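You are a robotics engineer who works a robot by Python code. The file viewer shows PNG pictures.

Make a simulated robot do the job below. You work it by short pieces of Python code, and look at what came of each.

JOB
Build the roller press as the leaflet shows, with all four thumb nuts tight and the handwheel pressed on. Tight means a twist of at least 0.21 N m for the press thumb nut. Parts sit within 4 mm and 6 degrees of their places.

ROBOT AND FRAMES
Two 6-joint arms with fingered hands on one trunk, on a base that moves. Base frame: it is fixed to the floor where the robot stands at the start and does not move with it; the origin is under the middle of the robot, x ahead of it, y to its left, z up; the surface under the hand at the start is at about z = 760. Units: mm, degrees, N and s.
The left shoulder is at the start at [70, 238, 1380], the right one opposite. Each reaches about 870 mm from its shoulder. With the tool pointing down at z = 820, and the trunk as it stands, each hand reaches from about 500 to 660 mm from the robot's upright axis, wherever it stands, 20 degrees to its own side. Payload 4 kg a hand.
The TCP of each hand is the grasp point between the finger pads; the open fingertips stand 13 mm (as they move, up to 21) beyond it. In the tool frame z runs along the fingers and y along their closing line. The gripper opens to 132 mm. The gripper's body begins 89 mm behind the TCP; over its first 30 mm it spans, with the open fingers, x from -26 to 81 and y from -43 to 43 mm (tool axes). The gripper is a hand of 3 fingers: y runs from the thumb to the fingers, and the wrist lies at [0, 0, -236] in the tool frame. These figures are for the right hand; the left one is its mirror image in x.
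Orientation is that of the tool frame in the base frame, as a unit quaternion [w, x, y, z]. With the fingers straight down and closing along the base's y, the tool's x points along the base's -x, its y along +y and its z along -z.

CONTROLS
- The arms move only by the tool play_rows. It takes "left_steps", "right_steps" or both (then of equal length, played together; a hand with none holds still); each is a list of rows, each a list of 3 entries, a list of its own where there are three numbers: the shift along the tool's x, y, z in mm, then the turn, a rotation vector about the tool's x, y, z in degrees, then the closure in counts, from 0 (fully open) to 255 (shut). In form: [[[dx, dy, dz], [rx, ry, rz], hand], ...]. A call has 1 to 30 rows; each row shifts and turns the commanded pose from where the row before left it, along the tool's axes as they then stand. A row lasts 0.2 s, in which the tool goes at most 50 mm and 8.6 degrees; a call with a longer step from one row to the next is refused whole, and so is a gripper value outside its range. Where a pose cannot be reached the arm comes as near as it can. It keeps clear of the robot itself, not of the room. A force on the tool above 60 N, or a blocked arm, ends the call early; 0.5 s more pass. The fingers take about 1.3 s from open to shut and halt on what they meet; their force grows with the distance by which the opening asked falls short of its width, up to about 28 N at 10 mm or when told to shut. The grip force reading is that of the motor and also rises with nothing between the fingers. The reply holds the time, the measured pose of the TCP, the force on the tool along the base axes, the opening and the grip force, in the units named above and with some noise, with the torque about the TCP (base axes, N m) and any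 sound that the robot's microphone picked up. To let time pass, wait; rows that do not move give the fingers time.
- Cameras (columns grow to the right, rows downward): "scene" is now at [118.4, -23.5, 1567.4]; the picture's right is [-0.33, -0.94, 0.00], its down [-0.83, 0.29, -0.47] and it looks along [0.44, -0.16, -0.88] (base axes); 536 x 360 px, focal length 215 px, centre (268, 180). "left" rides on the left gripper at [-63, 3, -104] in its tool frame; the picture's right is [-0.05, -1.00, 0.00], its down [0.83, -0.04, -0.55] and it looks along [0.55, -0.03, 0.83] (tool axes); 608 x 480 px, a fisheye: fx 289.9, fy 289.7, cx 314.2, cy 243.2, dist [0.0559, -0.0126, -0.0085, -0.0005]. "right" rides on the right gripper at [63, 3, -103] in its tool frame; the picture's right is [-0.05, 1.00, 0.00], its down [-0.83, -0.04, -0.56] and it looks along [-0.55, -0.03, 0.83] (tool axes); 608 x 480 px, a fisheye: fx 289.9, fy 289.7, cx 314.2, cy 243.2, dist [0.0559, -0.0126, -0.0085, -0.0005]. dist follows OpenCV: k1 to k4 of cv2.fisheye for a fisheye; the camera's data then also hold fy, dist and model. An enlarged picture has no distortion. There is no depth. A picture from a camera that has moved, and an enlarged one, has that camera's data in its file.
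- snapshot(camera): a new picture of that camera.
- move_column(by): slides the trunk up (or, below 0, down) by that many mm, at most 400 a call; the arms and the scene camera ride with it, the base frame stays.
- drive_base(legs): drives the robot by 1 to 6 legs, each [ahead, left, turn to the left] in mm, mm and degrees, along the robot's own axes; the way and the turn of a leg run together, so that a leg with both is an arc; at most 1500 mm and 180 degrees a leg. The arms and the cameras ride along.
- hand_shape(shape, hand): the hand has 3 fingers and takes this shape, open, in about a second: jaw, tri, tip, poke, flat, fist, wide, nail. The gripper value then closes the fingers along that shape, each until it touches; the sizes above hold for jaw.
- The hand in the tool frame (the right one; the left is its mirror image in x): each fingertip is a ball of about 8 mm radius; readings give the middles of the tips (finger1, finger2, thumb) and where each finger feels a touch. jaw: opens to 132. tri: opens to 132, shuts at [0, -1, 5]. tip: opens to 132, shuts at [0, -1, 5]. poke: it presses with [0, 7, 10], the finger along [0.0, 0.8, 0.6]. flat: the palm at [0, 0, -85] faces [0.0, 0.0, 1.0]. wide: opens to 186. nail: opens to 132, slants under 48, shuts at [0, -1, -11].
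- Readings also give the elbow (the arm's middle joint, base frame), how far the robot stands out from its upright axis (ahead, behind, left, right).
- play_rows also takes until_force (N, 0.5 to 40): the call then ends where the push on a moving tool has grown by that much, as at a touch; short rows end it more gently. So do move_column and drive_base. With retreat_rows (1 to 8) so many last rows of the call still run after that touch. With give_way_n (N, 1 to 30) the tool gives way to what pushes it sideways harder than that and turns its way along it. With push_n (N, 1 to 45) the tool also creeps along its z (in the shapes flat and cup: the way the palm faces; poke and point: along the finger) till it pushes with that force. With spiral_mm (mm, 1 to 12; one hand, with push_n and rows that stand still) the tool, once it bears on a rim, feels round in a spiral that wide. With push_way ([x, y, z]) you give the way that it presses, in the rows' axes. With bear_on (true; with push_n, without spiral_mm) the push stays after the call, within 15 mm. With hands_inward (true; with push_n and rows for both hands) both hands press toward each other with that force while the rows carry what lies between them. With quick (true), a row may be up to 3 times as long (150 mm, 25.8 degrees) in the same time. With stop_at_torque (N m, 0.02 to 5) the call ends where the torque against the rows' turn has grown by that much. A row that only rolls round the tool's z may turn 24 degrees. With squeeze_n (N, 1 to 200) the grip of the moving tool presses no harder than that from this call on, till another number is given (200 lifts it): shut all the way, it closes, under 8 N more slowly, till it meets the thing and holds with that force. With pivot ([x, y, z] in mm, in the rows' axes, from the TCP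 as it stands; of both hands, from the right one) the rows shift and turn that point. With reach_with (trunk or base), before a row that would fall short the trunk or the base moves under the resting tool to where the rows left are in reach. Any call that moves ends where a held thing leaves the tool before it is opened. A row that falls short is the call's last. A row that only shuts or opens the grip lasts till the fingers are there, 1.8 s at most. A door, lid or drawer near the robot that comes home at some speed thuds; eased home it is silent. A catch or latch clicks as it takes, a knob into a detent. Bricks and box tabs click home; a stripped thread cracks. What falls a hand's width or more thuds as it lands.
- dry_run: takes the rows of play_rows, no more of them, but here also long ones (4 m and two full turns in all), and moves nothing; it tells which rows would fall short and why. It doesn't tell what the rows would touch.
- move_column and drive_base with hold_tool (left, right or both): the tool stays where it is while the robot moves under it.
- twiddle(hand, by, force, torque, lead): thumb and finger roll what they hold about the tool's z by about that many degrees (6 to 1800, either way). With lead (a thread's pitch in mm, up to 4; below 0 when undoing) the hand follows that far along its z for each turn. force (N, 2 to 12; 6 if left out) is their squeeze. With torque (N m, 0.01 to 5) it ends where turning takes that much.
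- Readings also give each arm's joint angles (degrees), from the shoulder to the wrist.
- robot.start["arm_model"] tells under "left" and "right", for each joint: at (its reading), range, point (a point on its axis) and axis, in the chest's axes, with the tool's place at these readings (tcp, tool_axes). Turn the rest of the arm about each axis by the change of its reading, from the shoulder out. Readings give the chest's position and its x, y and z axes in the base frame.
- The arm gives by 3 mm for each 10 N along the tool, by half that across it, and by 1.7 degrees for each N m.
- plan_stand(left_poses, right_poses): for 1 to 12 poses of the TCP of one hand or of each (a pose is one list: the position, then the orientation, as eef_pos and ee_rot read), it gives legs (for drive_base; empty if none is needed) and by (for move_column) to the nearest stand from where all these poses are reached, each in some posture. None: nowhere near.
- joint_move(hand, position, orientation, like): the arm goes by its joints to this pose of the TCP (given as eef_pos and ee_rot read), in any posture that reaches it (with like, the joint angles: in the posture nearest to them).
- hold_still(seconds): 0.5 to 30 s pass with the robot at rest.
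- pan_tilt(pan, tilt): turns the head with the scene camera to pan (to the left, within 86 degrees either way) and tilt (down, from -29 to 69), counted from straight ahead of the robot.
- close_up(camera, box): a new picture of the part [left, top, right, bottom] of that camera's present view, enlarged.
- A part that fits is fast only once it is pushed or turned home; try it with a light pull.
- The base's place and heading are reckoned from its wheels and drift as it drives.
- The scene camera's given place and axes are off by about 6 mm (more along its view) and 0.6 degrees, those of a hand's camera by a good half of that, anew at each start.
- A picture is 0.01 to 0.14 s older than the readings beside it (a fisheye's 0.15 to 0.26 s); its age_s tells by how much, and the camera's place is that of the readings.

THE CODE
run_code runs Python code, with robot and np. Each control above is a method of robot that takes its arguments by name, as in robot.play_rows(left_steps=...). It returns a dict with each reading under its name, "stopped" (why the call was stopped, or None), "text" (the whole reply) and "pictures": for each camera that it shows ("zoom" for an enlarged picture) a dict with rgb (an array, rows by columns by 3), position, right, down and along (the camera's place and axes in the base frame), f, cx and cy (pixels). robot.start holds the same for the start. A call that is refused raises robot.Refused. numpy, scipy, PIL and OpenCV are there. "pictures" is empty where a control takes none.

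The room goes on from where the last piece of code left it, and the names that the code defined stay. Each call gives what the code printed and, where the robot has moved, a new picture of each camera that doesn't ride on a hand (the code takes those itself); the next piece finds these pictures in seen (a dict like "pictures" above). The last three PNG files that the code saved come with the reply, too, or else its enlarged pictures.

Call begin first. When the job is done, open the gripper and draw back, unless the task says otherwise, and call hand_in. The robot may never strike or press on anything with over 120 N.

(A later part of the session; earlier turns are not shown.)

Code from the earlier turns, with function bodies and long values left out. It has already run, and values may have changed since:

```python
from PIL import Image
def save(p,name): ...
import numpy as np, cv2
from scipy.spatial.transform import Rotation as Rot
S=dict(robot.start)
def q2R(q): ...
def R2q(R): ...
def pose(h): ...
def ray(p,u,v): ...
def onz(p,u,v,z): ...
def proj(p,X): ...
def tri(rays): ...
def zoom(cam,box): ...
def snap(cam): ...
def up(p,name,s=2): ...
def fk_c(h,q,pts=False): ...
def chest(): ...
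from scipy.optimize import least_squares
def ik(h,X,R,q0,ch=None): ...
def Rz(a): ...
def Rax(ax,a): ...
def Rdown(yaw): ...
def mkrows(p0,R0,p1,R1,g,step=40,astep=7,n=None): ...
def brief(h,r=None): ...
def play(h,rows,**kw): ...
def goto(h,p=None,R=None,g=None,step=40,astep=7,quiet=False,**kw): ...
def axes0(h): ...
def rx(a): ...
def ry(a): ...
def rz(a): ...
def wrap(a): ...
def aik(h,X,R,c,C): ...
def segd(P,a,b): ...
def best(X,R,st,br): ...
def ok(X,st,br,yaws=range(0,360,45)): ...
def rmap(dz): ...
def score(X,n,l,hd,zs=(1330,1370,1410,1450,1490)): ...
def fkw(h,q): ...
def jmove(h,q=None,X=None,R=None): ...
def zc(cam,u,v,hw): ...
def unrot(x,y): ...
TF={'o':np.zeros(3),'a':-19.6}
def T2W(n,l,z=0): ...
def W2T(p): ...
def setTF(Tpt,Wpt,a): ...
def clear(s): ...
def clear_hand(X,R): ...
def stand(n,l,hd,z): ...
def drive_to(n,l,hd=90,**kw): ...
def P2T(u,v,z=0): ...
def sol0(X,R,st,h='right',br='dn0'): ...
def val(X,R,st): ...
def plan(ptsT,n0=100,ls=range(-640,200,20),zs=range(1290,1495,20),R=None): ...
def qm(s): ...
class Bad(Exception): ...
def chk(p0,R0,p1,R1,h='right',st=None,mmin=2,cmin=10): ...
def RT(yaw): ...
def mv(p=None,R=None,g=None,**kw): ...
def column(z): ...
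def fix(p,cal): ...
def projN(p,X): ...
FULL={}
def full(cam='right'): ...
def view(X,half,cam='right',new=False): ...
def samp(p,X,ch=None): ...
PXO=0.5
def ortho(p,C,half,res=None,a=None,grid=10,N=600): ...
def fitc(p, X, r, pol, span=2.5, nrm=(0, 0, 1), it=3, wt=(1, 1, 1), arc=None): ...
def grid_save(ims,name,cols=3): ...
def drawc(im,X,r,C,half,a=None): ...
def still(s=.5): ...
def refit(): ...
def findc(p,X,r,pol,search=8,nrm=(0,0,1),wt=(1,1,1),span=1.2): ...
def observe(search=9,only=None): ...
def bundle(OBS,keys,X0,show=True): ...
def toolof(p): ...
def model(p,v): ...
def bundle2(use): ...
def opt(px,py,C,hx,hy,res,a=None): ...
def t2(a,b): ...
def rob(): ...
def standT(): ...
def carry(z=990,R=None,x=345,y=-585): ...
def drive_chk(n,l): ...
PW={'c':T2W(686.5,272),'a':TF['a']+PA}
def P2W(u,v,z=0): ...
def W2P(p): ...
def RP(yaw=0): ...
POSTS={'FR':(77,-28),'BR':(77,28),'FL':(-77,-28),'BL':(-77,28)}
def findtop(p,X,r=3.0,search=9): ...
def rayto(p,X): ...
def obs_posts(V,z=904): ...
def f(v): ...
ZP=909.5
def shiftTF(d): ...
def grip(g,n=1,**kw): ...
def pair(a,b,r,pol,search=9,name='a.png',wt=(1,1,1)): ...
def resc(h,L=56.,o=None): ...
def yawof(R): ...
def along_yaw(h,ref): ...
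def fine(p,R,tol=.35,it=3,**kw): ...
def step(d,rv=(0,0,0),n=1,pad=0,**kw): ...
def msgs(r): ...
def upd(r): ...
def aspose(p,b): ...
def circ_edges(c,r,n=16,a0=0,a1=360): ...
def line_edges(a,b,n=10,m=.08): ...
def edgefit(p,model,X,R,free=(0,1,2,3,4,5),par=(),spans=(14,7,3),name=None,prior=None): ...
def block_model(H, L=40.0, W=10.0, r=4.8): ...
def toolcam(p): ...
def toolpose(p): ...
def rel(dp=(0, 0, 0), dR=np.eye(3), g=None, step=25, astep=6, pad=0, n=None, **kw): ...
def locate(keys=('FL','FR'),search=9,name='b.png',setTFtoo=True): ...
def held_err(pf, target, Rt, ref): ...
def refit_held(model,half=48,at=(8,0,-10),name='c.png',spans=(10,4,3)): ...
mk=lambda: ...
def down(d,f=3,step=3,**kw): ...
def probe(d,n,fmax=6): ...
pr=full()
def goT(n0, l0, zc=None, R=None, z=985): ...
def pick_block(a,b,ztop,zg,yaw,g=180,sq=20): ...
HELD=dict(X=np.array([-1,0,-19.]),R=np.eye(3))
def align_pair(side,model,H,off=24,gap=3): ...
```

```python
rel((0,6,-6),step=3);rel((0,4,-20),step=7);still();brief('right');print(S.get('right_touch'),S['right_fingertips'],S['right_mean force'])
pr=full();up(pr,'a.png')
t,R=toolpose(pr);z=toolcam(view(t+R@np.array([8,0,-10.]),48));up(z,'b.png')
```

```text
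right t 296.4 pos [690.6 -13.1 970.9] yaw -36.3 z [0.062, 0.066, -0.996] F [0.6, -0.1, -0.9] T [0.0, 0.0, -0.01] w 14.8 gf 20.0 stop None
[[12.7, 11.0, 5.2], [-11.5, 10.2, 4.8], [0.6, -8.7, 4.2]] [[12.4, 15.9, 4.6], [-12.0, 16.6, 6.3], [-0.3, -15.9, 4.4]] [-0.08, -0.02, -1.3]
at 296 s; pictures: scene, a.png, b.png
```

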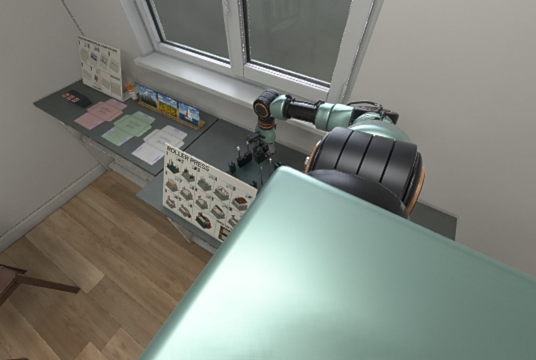

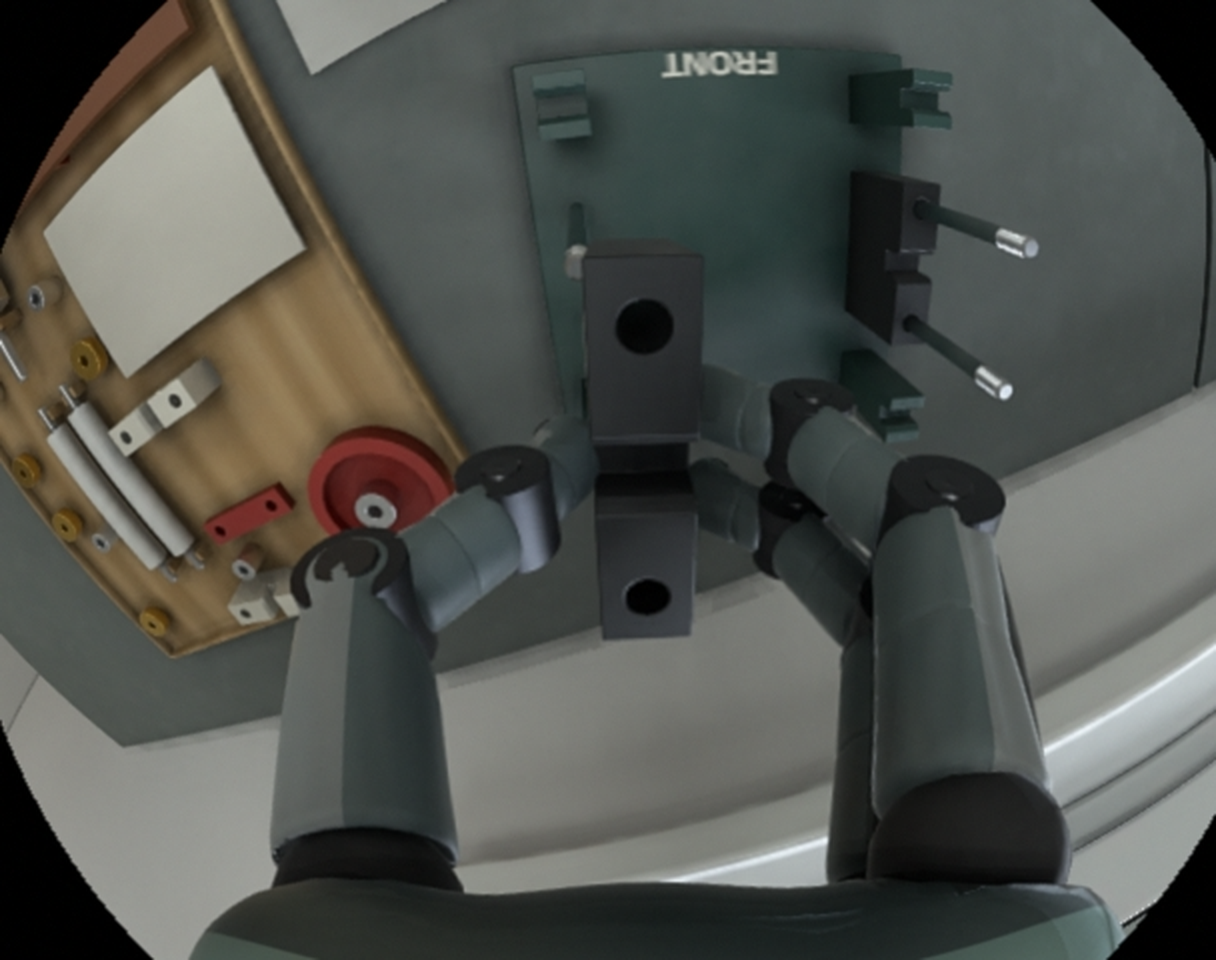

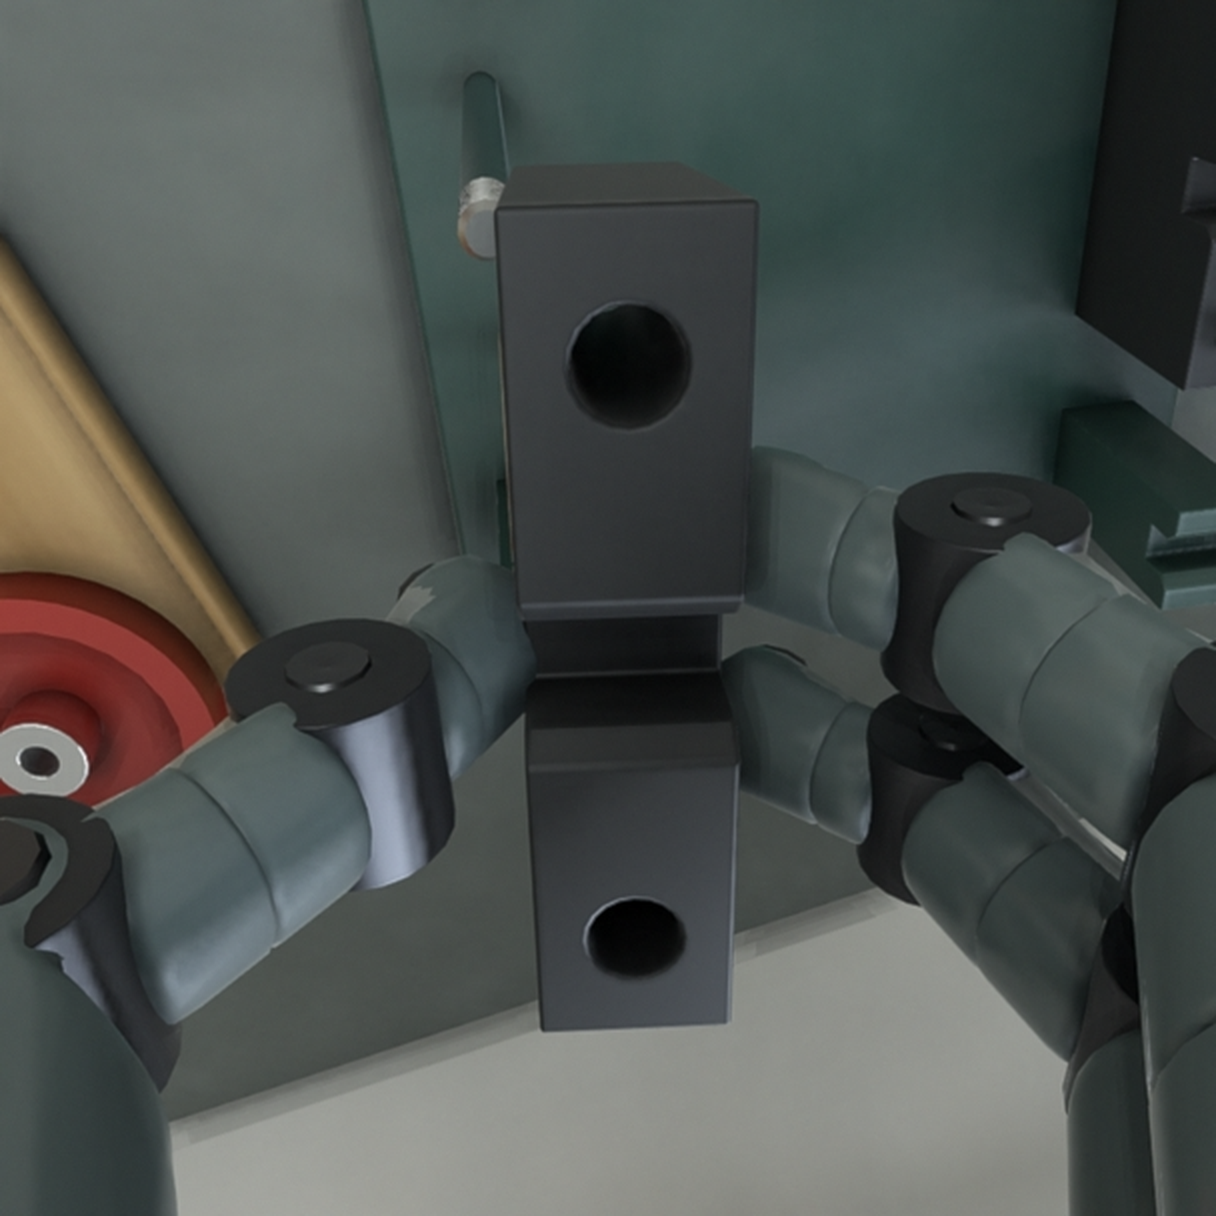

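```python
def column(z,hold=False):
    d=z-S['chest position'][2]
    d=min(d,S['trunk travel left (down, up)'][1]-1)
    if abs(d)>2:
        if d<0 and not hold=='free': hold=True
        if hold is True:
            p,R=pose('right');c,C=chest();s=sol0(p,R,(c+[0,0,d],C))
            if s is None or qm(s)<3: raise Bad('column reach')
            upd(robot.move_column(by=float(d),hold_tool='right'))
        else: upd(robot.move_column(by=float(d)))
HANG={'z':15,'r':45}
def guard(p0,p1):
    if np.linalg.norm((p1-p0)[:2])<4: return
    for t in np.linspace(0,1,25):
        q=W2P(p0+(p1-p0)*t)
        if abs(q[0])<85+HANG['r'] and abs(q[1])<35+HANG['r'] and q[2]-HANG['z']<913: raise Bad('would cross the posts at %s'%q)
def mv(p=None,R=None,g=None,low=False,**kw):
    p0,R0=pose('right');p=p0 if p is None else np.array(p,float);R=R0 if R is None else R
    chk(p0,R0,p,R)
    if not low: guard(p0,p)
    return goto('right',p,R,g,**kw)
def multifit(z,model,X0,starts,name='c.png'):
    bst=None
    for dX,rv in starts:
        R0=Rot.from_rotvec(np.radians(rv)).as_matrix();piv=np.array([0,0,4.])
        X,Rb,_,e=edgefit(z,model,piv+R0@(np.array(X0)-piv)+dX,R0,spans=(24,12,5,3))
        sc=edgescore(z,model,X,Rb)
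        if bst is None or sc>bst[0]: bst=(sc,X,Rb)
    X,Rb,_,e=edgefit(z,model,bst[1],bst[2],spans=(3,),name=name);return X,Rb,bst[0]
def edgescore(p,model,X,R):
    E=model();P=np.array([e[0] for e in E])@R.T+X;T=np.array([e[1] for e in E])@R.T;uv=projN(p,P);t=projN(p,P+.3*T)-uv;t/=np.linalg.norm(t,axis=1)[:,None];nr=np.c_[-t[:,1],t[:,0]]
    img=p['rgb'].astype(np.float32);ss=np.arange(-2,2.1,1);Q=(uv[:,None,:]+nr[:,None,:]*ss[None,:,None]-PXO).astype(np.float32);pr_=cv2.remap(img,Q[...,0],Q[...,1],cv2.INTER_LINEAR)
    return float((np.linalg.norm(pr_.max(1)-pr_.min(1),axis=-1)>9).mean())
def refit_held(model,half=48,at=(8,0,-10),name='c.png',spans=(10,4,3),minsc=.6):
    pf=FULL['right'];t,R=toolpose(pf);z=toolcam(view(t+R@np.array(at,float),half))
    X,Rb,par,e=edgefit(z,model,HELD['X'],HELD['R'],spans=spans,name=name);sc=edgescore(z,model,X,Rb)
    print('  held',X,np.degrees(Rot.from_matrix(Rb).as_rotvec()),round(e,2),'score %.2f'%sc)
    if sc<minsc: edgefit(z,model,X,Rb,spans=(2,),name='c.png');raise Bad('held fit')
    HELD['X'],HELD['R']=X,Rb
X,Rb,sc=multifit(z,mk,[-.5,1,-20.5],[((0,0,0),(a,b,0)) for a in(0,4,8) for b in(-6,-10,-14,-18)])
print(X,np.degrees(Rot.from_matrix(Rb).as_rotvec()),sc)
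```

```text
[  4.82   2.54 -16.54] [  4.15 -10.55   1.54] 0.7230769230769231
at 296 s; pictures: c.png
```

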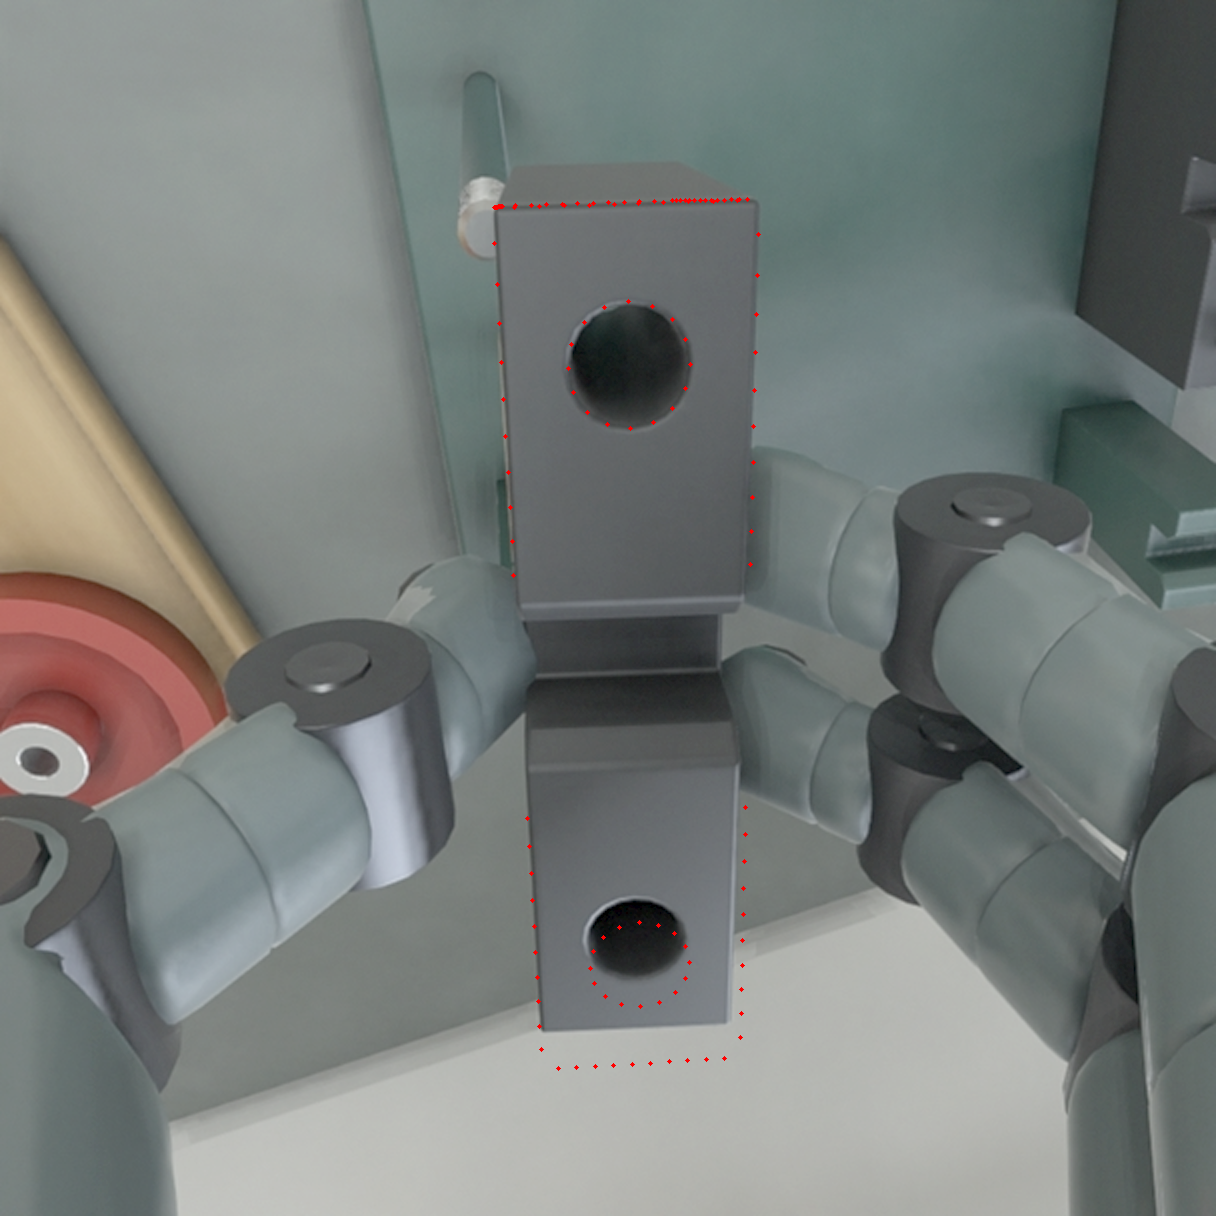

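```python
def pnp(z,pts,uvs,X0,R0=np.eye(3)):
    pts=np.array(pts,float);uvs=np.array(uvs,float)/2
    g=lambda v:(np.array(X0)+v[:3],R0@Rot.from_rotvec(v[3:]).as_matrix())
    s=least_squares(lambda v:(projN(z,pts@g(v)[1].T+g(v)[0])-uvs).ravel(),np.zeros(6));print('  pnp res',abs(s.fun).max().round(2));return g(s.x)
X,Rb=pnp(z,[(39.75,-9.95,0),(39.75,9.95,0),(-39.75,-9.95,0),(-39.75,9.95,0),(28,0,0),(-28,0,0),(39.75,-9.95,59.5),(39.75,9.95,59.5)],[(497,207),(757,200),(542,1030),(731,1022),(629,364),(636,938),(513,166),(682,163)],[0,0,-20])
HELD['X'],HELD['R']=X,Rb;refit_held(mk,spans=(4,3))
```

```text
pnp res 1.62
  held [  4.2    2.3  -14.04] [ 2.55 -6.21  1.68] 0.23 score 0.99
at 296 s; pictures: c.png
```

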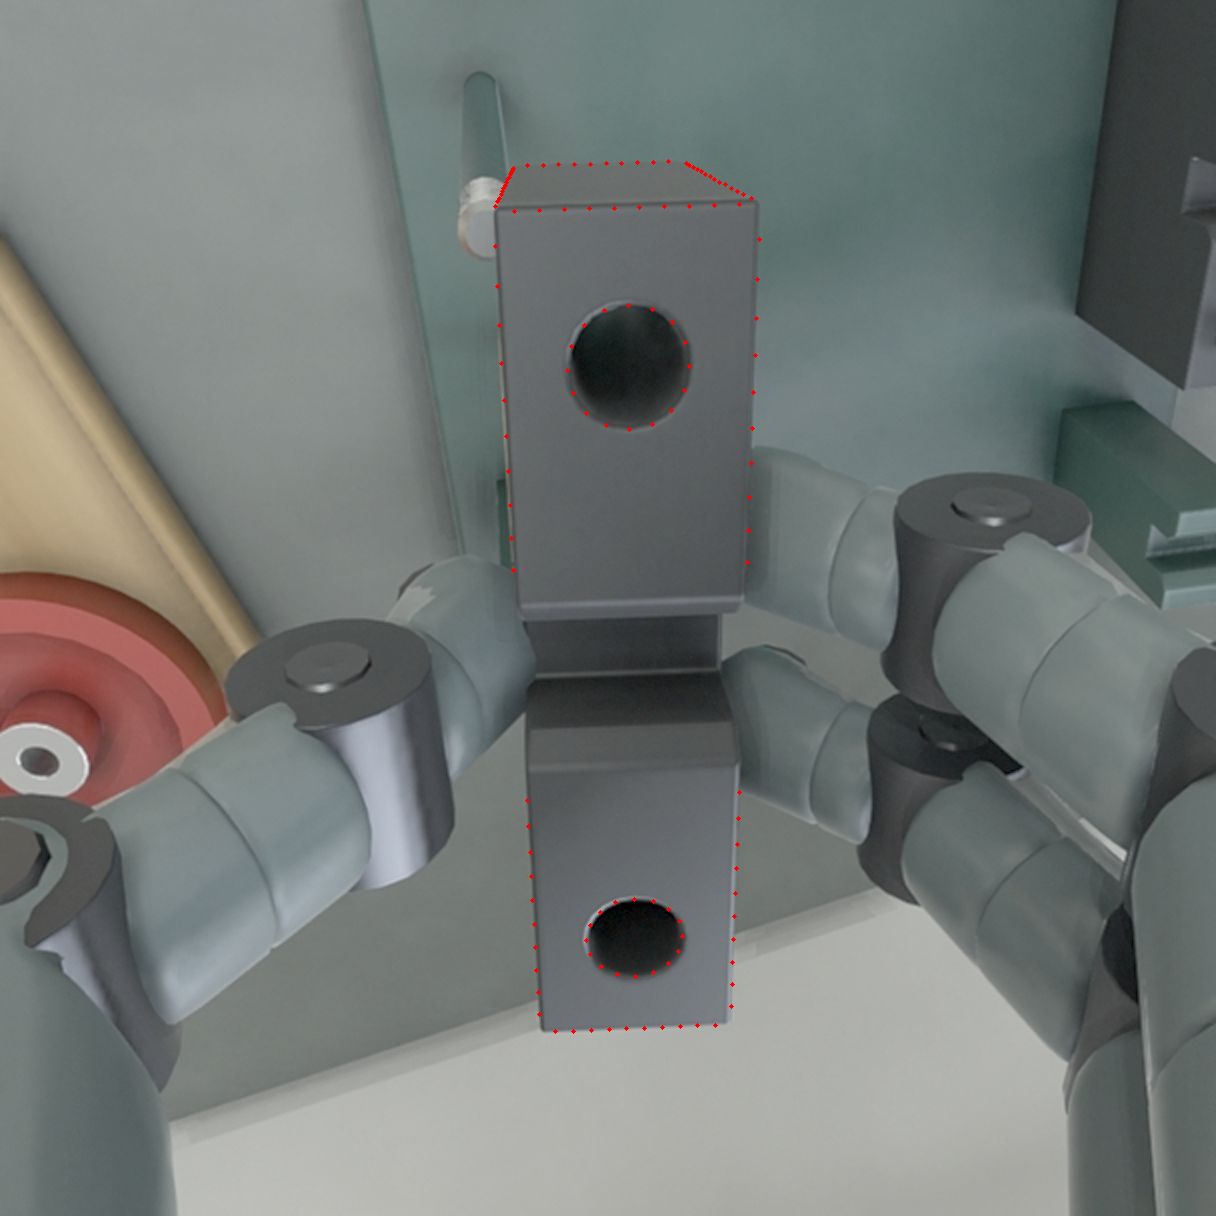

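```python
def align_pair(side,model,H,off=24,gap=3,minsc=.85,**kw):
    u=77*side;HANG['z']=H+HELD['X'][2]+1
    Rn=RP(0)@HELD['R'].T;tn=P2W(u-side*32,0,ZP+12)-Rn@(HELD['X']+HELD['R']@np.array([0,0,H]))
    mv(tn,Rn);still()
    pf=locate();refit_held(model,name=None,minsc=minsc,**kw)
    dp,dR=held_err(pf,P2W(u-side*off,0,PW['z']+6),RP(0),(0,0,H));rel(dp,dR);still()
    pf=locate(search=4);refit_held(model,name='c.png',minsc=minsc,**kw)
    dp,dR=held_err(pf,P2W(u,0,PW['z']+gap),RP(0),(0,0,H))
    rel(dp,dR,step=10,until_force=3);still()
    if S['stopped']: raise Bad('touch')
align_pair(1,mk,59.5)
probe(1.5,8)
```

```text
right t 297.4 pos [707.1   2.3 966. ] yaw -32.0 z [-0.066, 0.089, -0.994] F [0.3, 0.3, -1.8] T [0.0, -0.01, 0.0] w 14.8 gf 20.4 stop None
  press moved by [ 0.39 -1.13] yaw -0.03 post top z 907.8
  held [  4.2    2.33 -14.22] [ 2.64 -6.37  1.73] 0.21 score 0.99
  step [ 0.45 -8.63  7.35] turn [-0.37  0.45  0.09]
  press moved by [ 0.02 -0.46] yaw -0.02 post top z 908.4
  held [  4.21   2.33 -14.23] [ 2.61 -6.38  1.69] 0.25 score 0.98
  step [  0.68 -23.43   2.14] turn [-0.08  0.06  0.14]
z 954.2 F tool [-0.19  0.07  1.43] T tool [ 0.    0.   -0.01]
z 952.9 F tool [-0.24  0.08  1.22] T tool [ 0.   -0.04 -0.04]
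z 951.1 F tool [-0.15  0.07  0.9 ] T tool [ 0.01 -0.03  0.03]
z 949.4 F tool [-0.33  0.28  0.98] T tool [-0.02 -0.01  0.03]
z 947.5 F tool [-0.51  0.79  1.18] T tool [-0.03 -0.02  0.03]
z 946.1 F tool [-0.35  0.67  0.93] T tool [-0.02 -0.02 -0.01]
z 944.7 F tool [-0.42  0.25  0.88] T tool [ 0.01 -0.01  0.04]
z 942.2 F tool [-0.3   0.2   0.59] T tool [-0.01  0.    0.03]
at 308 s; pictures: scene, b.png, c.png
```

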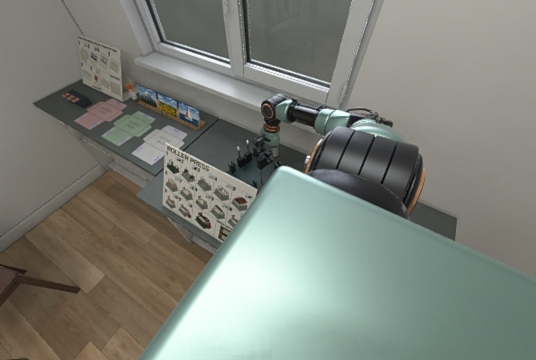

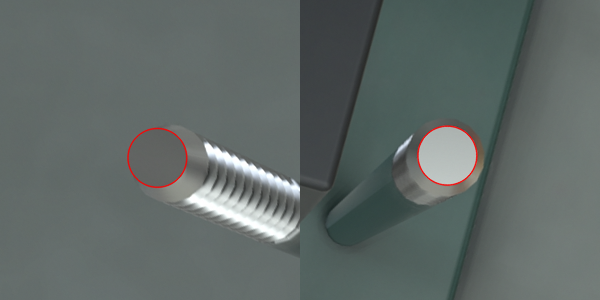

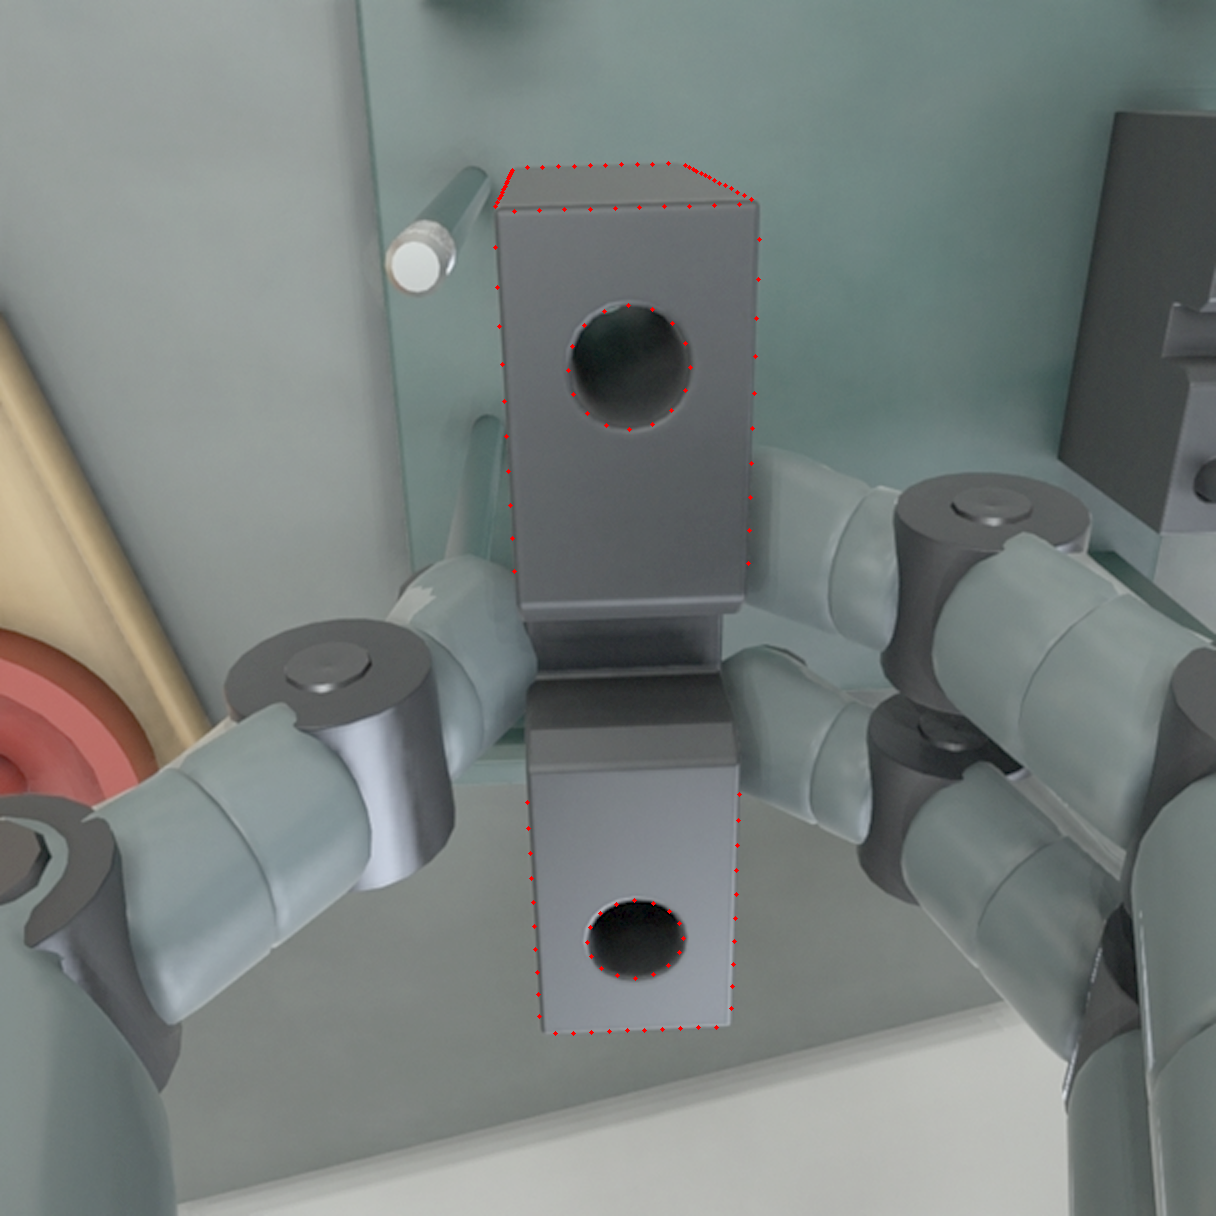

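```python
down(55,7,step=5)
if not S['stopped']: down(54,6,step=5)
if not S['stopped']:
    grip(255,n=3,squeeze_n=1);grip(180,n=2,squeeze_n=20);still()
    rel(-HELD['R'][:,2]*125);HANG['z']=15
    mv(P2W(20,0,975),RP(0));still();pf=locate(tuple(POSTS))
    z=view(P2W(0,0,827),130)
    Image.fromarray(ortho(z,P2W(0,0,827),(110,110),res=.2,a=PW['a'])).save('a.png')
```

```text
! stopped in row 4 (right hand): the force on the tool changed by as much as was asked; the commanded pose now lies on the row's line, as far along as the tool got
right t 309.6 pos [689.1 -23.2 933.7] yaw -32.6 z [-0.071, 0.106, -0.992] F [0.8, 0.3, -1.6] T [0.0, -0.02, 0.03] w 14.9 gf 20.1 stop stopped in row 4 (right hand): the force on the tool changed by as much as was asked; the commanded pose now lies on the row's line, as far along as the tool got
at 310 s; pictures: scene
```

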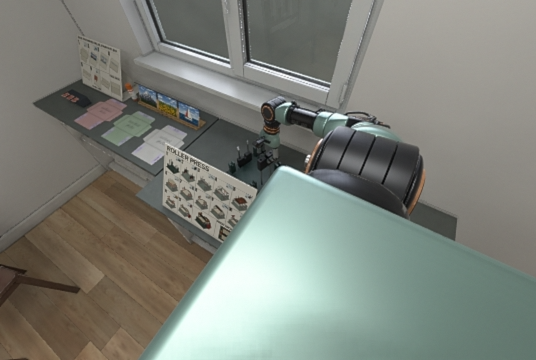

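```python
probe(1.5,5);full();refit_held(mk)
```

```text
z 933.2 F tool [-0.14  0.17  0.93] T tool [-0.04 -0.01 -0.04]
z 930.5 F tool [-0.05  0.21  0.91] T tool [ 0.02  0.   -0.03]
z 929.3 F tool [-0.11  0.23  0.64] T tool [ 0.03 -0.02 -0.01]
z 927.8 F tool [-0.21  0.05  1.29] T tool [-0.04 -0.    0.01]
z 928.6 F tool [-0.63  0.39  0.9 ] T tool [-0.03 -0.05  0.01]
  held [  4.09   2.44 -14.29] [ 3.85 -6.09  1.16] 0.23 score 0.99
at 314 s; pictures: scene, c.png
```

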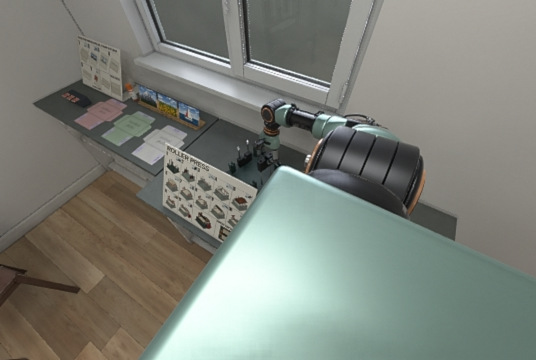

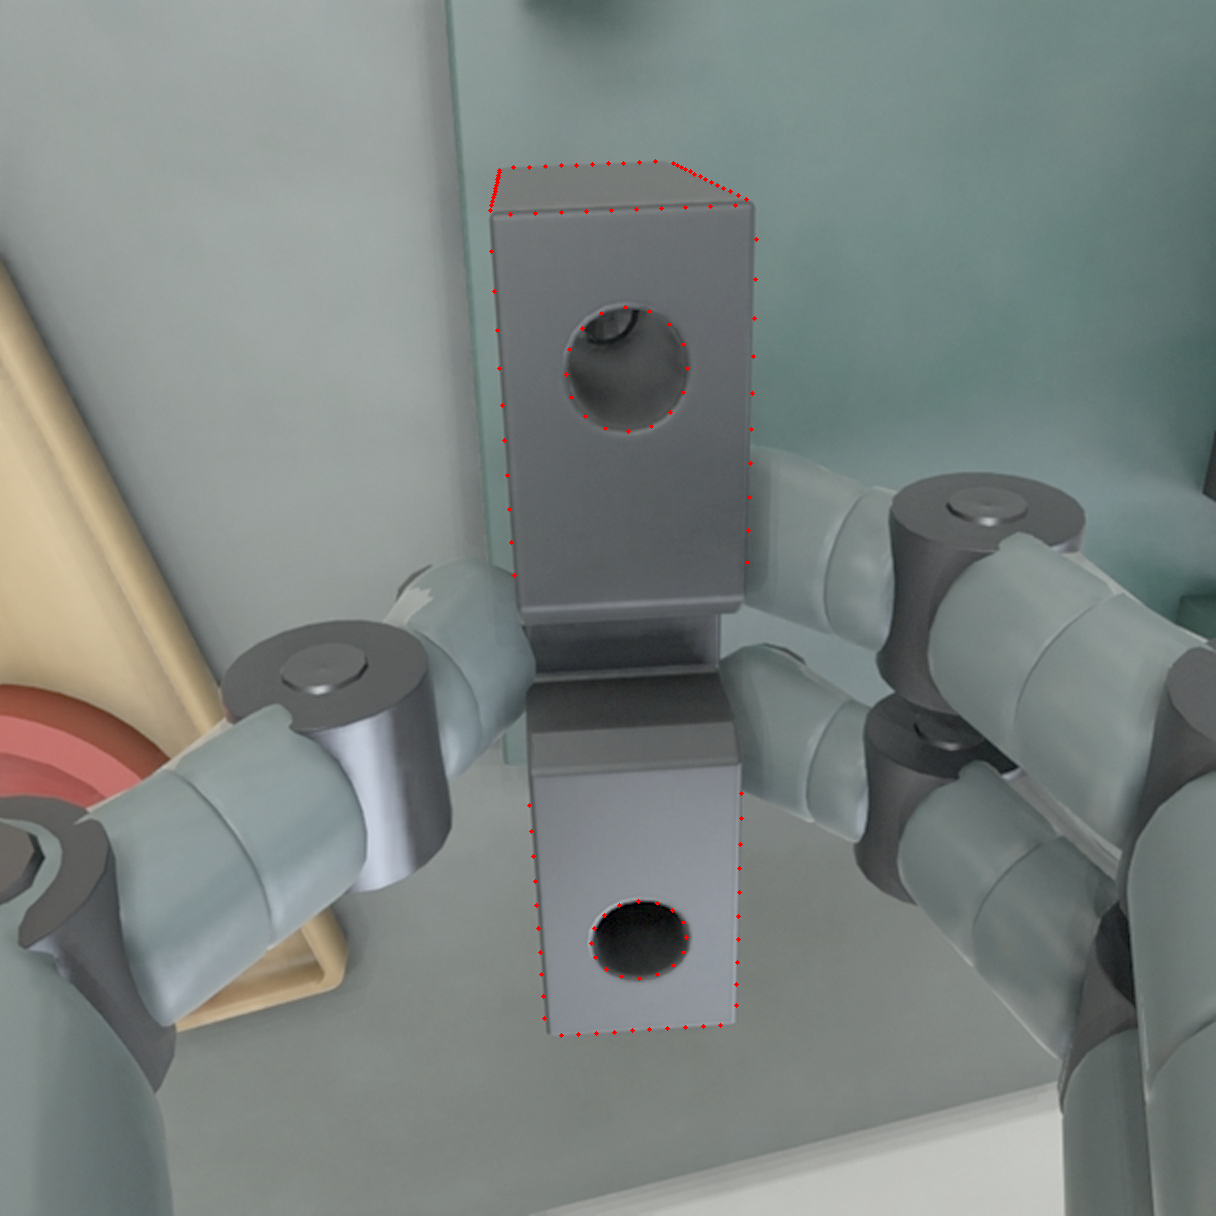

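```python
def vert(d,**kw):
    # d>0 goes down
    p,R=pose('right');return rel(R.T@np.array([0,0,-d]),**kw)
def down(d,f=3,step=3,**kw):
    r=vert(d,step=step,until_force=f,**kw);brief('right');return r
def downto(z,f=7,step=4,tries=3):
    for i in range(tries):
        down(pose('right')[0][2]-z,f,step)
        if not S['stopped']: return True
    return False
if downto(834):
    grip(255,n=3,squeeze_n=1);grip(180,n=2,squeeze_n=20);still()
    vert(-125);HANG['z']=15
    mv(P2W(20,0,975),RP(0));still();pf=locate(('FL','FR'))
    z=view(P2W(0,0,827),130)
    Image.fromarray(ortho(z,P2W(0,0,827),(110,110),res=.2,a=PW['a'])).save('a.png')
```

```text
right t 319.2 pos [691.1 -24.6 833.6] yaw -32.6 z [-0.069, 0.105, -0.992] F [-0.6, 0.3, -0.2] T [0.03, 0.02, 0.0] w 15.4 gf 20.1 stop None
grip 255 w 15.4 gf 1.5 tips [[13.0, 17.3, 5.2], [-11.0, 16.0, 5.2], [0.2, -17.1, 4.8]]
grip 180 w 37.8 gf 0.2 tips [[11.4, 28.2, 6.3], [-12.0, 26.5, 6.2], [-0.8, -28.4, 4.0]]
right t 324.9 pos [717.   26.4 975.7] yaw -33.6 z [-0.006, -0.005, -1.0] F [-0.2, 0.1, -0.2] T [0.01, 0.03, 0.0] w 38.0 gf 0.0 stop None
  press moved by [0.09 0.22] yaw -0.03 post top z 908.2
at 325 s; pictures: scene, b.png, a.png
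```

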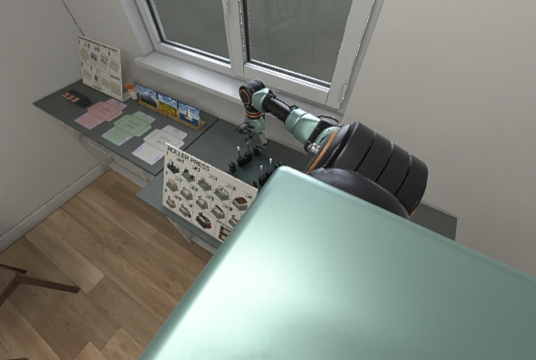

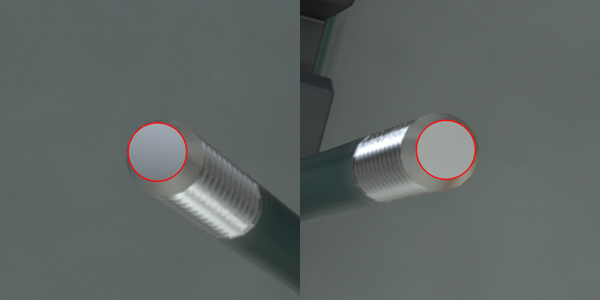

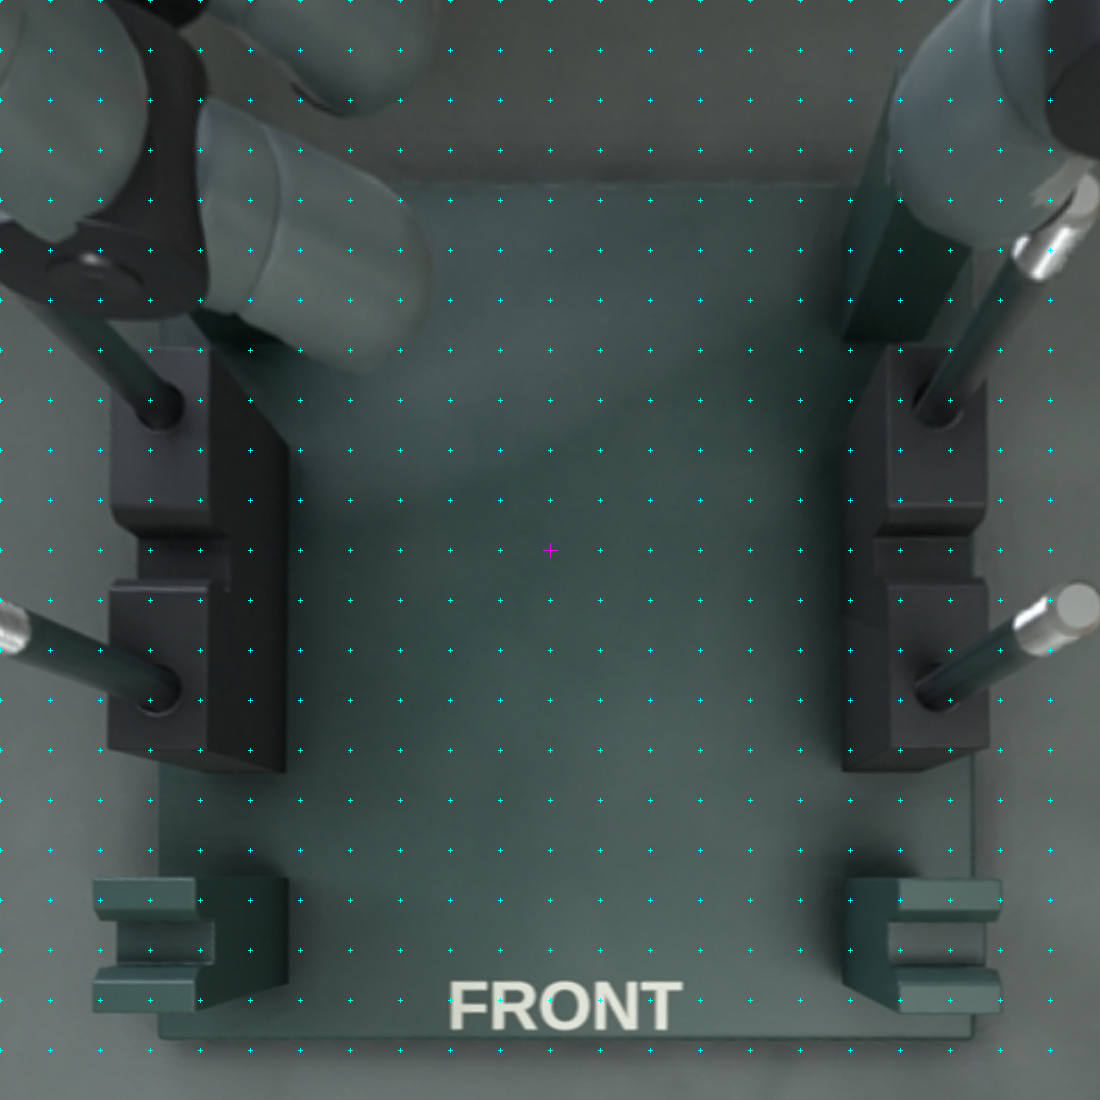

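```python
tc=toolcam(pf)
def onx(p,u,v,x):
    o,d=ray(p,u,v);return o+d*(x-o[0])/d[0]
print('w17 thumb DIP',onx(tc,493/2,470/2,10),'PIP',onx(tc,335/2,560/2,11),'f1 DIP',onx(tc,805/2,395/2,22),'PIP',onx(tc,940/2,485/2,23))
print('w37 thumb DIP',onx(tc,443/2,472/2,10),'PIP',onx(tc,298/2,572/2,11),'f1 DIP',onx(tc,860/2,400/2,22),'PIP',onx(tc,987/2,498/2,23),'tip',onx(tc,762/2,397/2,12),onx(tc,508/2,455/2,0),'r',onx(tc,400/2,482/2,10),onx(tc,490/2,470/2,10))
print('open thumb DIP',onx(tc,290/2,485/2,10),'PIP',onx(tc,268/2,580/2,11),'f1 DIP',onx(tc,1003/2,410/2,22),'PIP',onx(tc,1050/2,508/2,23))
def goT(n0,l0,R=None,z=985):
    p,Rr=pose('right');cz=S['chest position'][2]
    if p[2]<z-5: column(min(1490,cz+z-p[2]))
    if S['chest position'][2]<1455: column(1455)
    p,Rr=pose('right')
    if p[2]<z-5:
        o,h=rob();q=o+Rz(h)@np.array([345,-585,z])
        if W2P(p)[0]<160: mv(np.r_[p[:2],z])
    carry(max(z,min(pose('right')[0][2],1000)),R);drive_chk(n0,l0)
goT(60,-480,RT(0))
column(1490)
mv(T2W(450,-172,930),RT(0),g=0);still();pr=full();up(pr,'a.png')
zA=view(T2W(440,-190,790),140)
mv(T2W(450,-240,930),RT(0));still();full();zB=view(T2W(440,-190,790),140)
C=T2W(440,-190,790)
grid_save([ortho(zA,C,(90,130),res=.25),ortho(zB,C,(90,130),res=.25)],'b.png',2)
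```

```text
w17 thumb DIP [ 10.   -24.87 -18.45] PIP [ 11.   -44.67 -43.97] f1 DIP [ 22.    29.32 -18.13] PIP [ 23.    39.85 -47.75]
w37 thumb DIP [ 10.   -34.37 -18.34] PIP [ 11.   -50.05 -46.79] f1 DIP [ 22.    38.32 -20.42] PIP [ 23.    45.22 -51.1 ] tip [12.   26.69  2.92] [  0.   -27.98   4.19] r [ 10.   -41.95 -21.1 ] [ 10.   -25.43 -18.41]
open thumb DIP [ 10.   -66.43 -20.3 ] PIP [ 11.   -54.71 -48.72] f1 DIP [ 22.    64.19 -24.49] PIP [ 23.    53.61 -54.03]
right t 328.4 pos [681.  -71.1 998.5] yaw -18.5 z [0.009, 0.007, -1.0] F [1.0, -0.4, -0.6] T [-0.03, 0.02, 0.0] w 38.0 gf 0.0 stop None
stand [  59.55 -477.42] 90.0 t 331.0 None
right t 334.1 pos [ 363.1 -297.2  929.3] yaw -18.6 z [0.002, 0.002, -1.0] F [0.6, 0.0, 0.3] T [0.03, -0.01, 0.02] w 131.5 gf 0.1 stop None
right t 335.6 pos [ 343.5 -362.   931. ] yaw -18.2 z [0.0, 0.0, -1.0] F [-0.5, -0.1, -0.5] T [0.0, 0.03, -0.01] w 131.5 gf 0.1 stop None
at 336 s; pictures: scene, a.png, b.png
```

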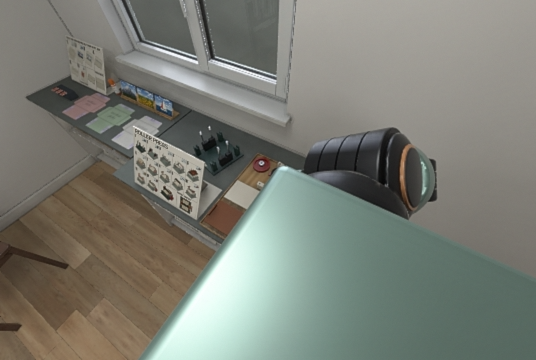

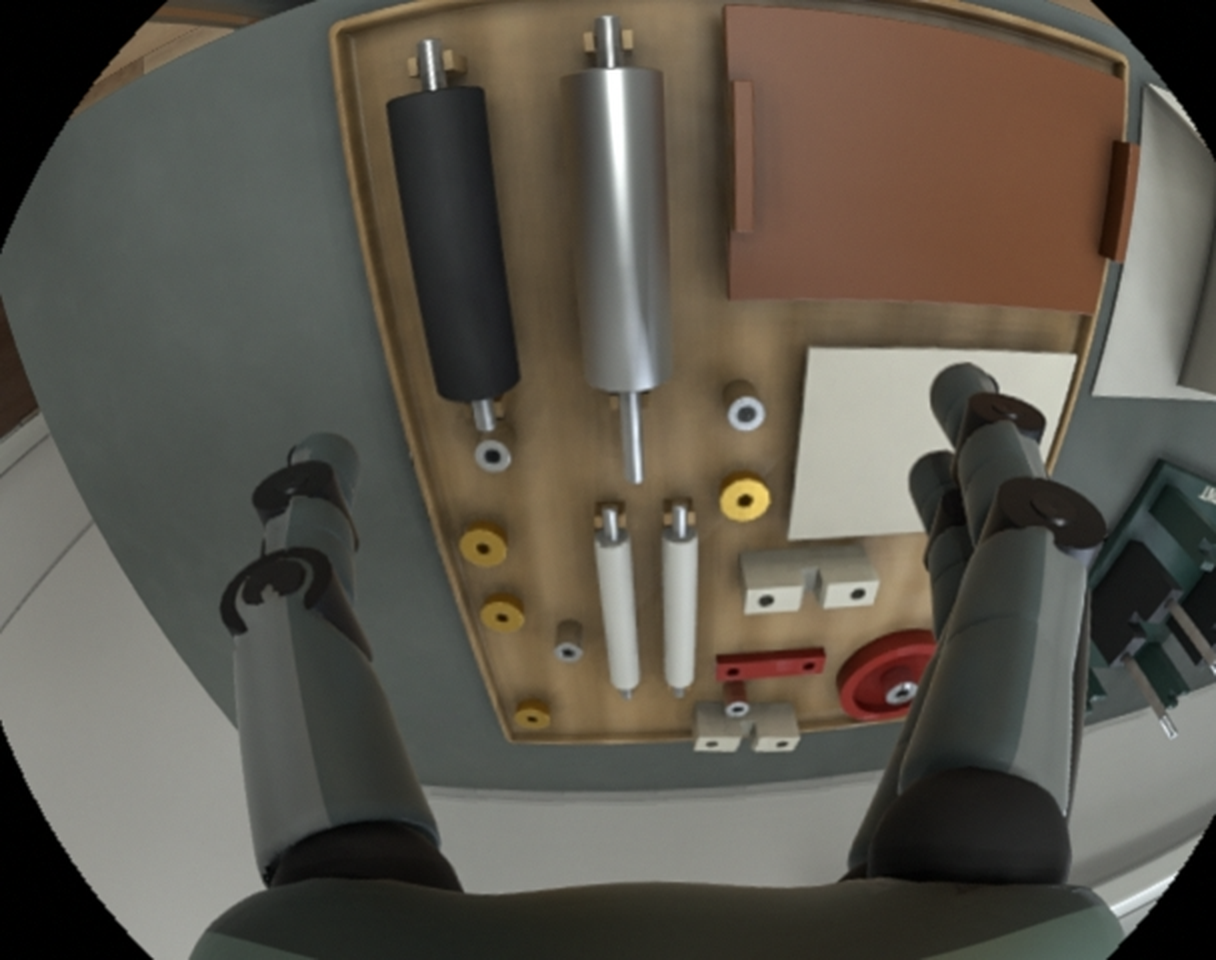

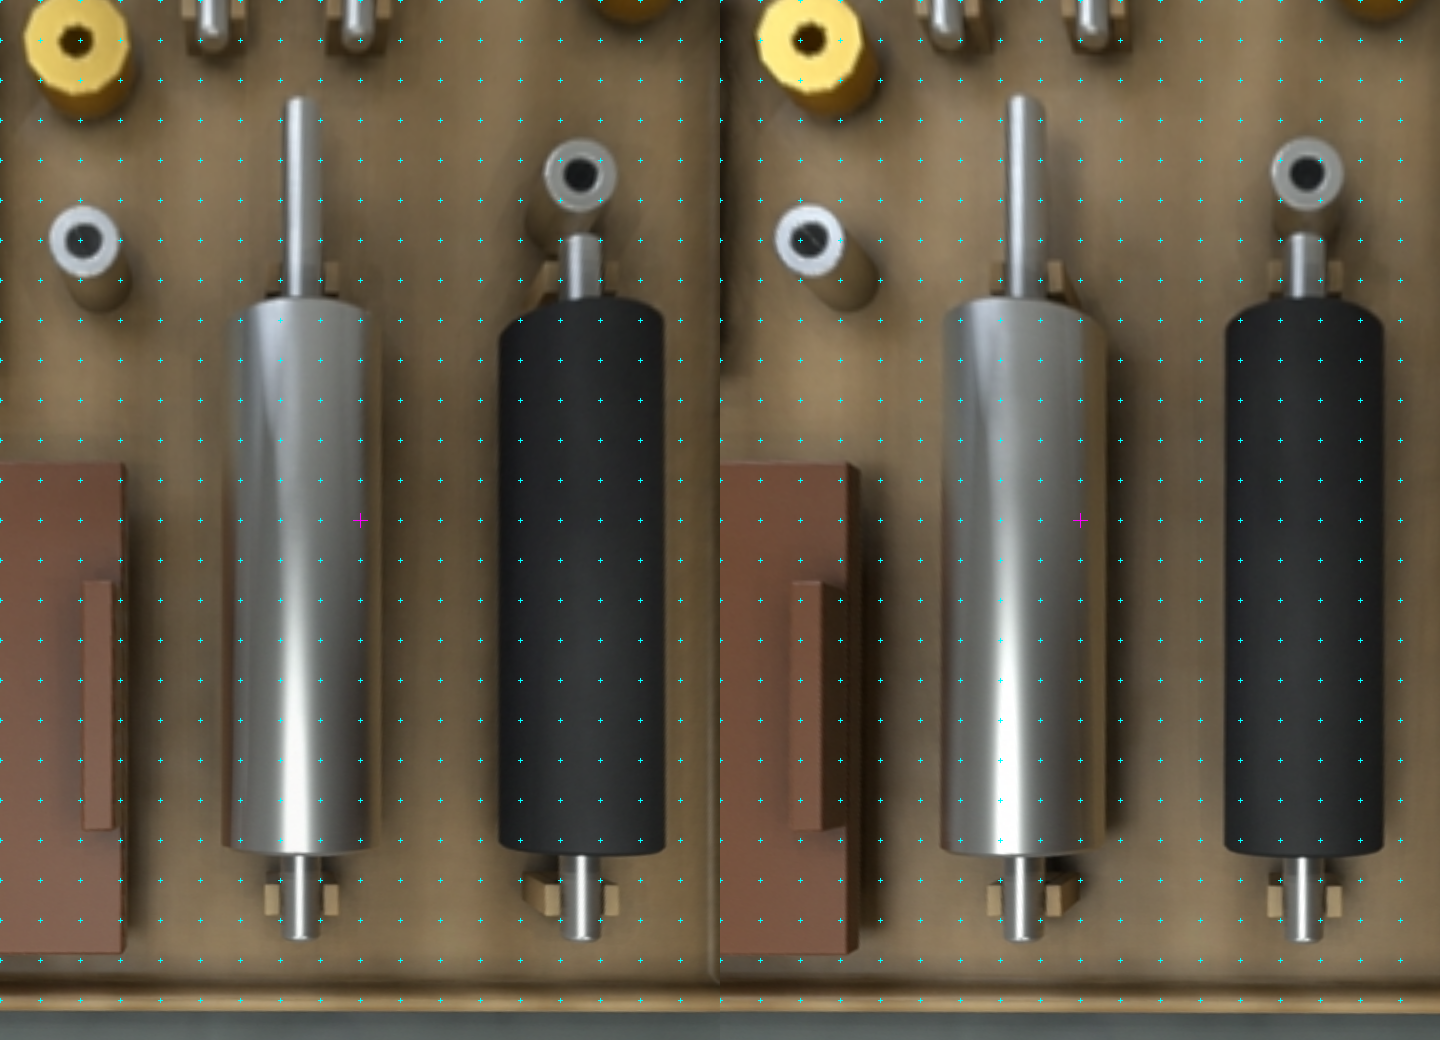

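```python
def approach(target,Rn,above,pf=None):
    t,Rt=toolpose(pf or FULL['right']);rel(Rt.T@(np.array(target)+[0,0,above]-t),Rt.T@Rn)
grip(163)
approach(T2W(435,-175.5,790),RT(0),45);still();full()
z=view(T2W(425,-175,789),110);Image.fromarray(ortho(z,T2W(435,-175.5,789),(60,120),res=.25)).save('b.png')
print(W2T(toolpose(FULL['right'])[0]))
```

```text
grip 163 w 47.7 gf 0.0 tips [[11.6, 31.2, 4.7], [-12.2, 31.0, 5.6], [-0.2, -33.3, 4.2]]
[ 435.28 -177.19  834.86]
at 340 s; pictures: scene, b.png
```

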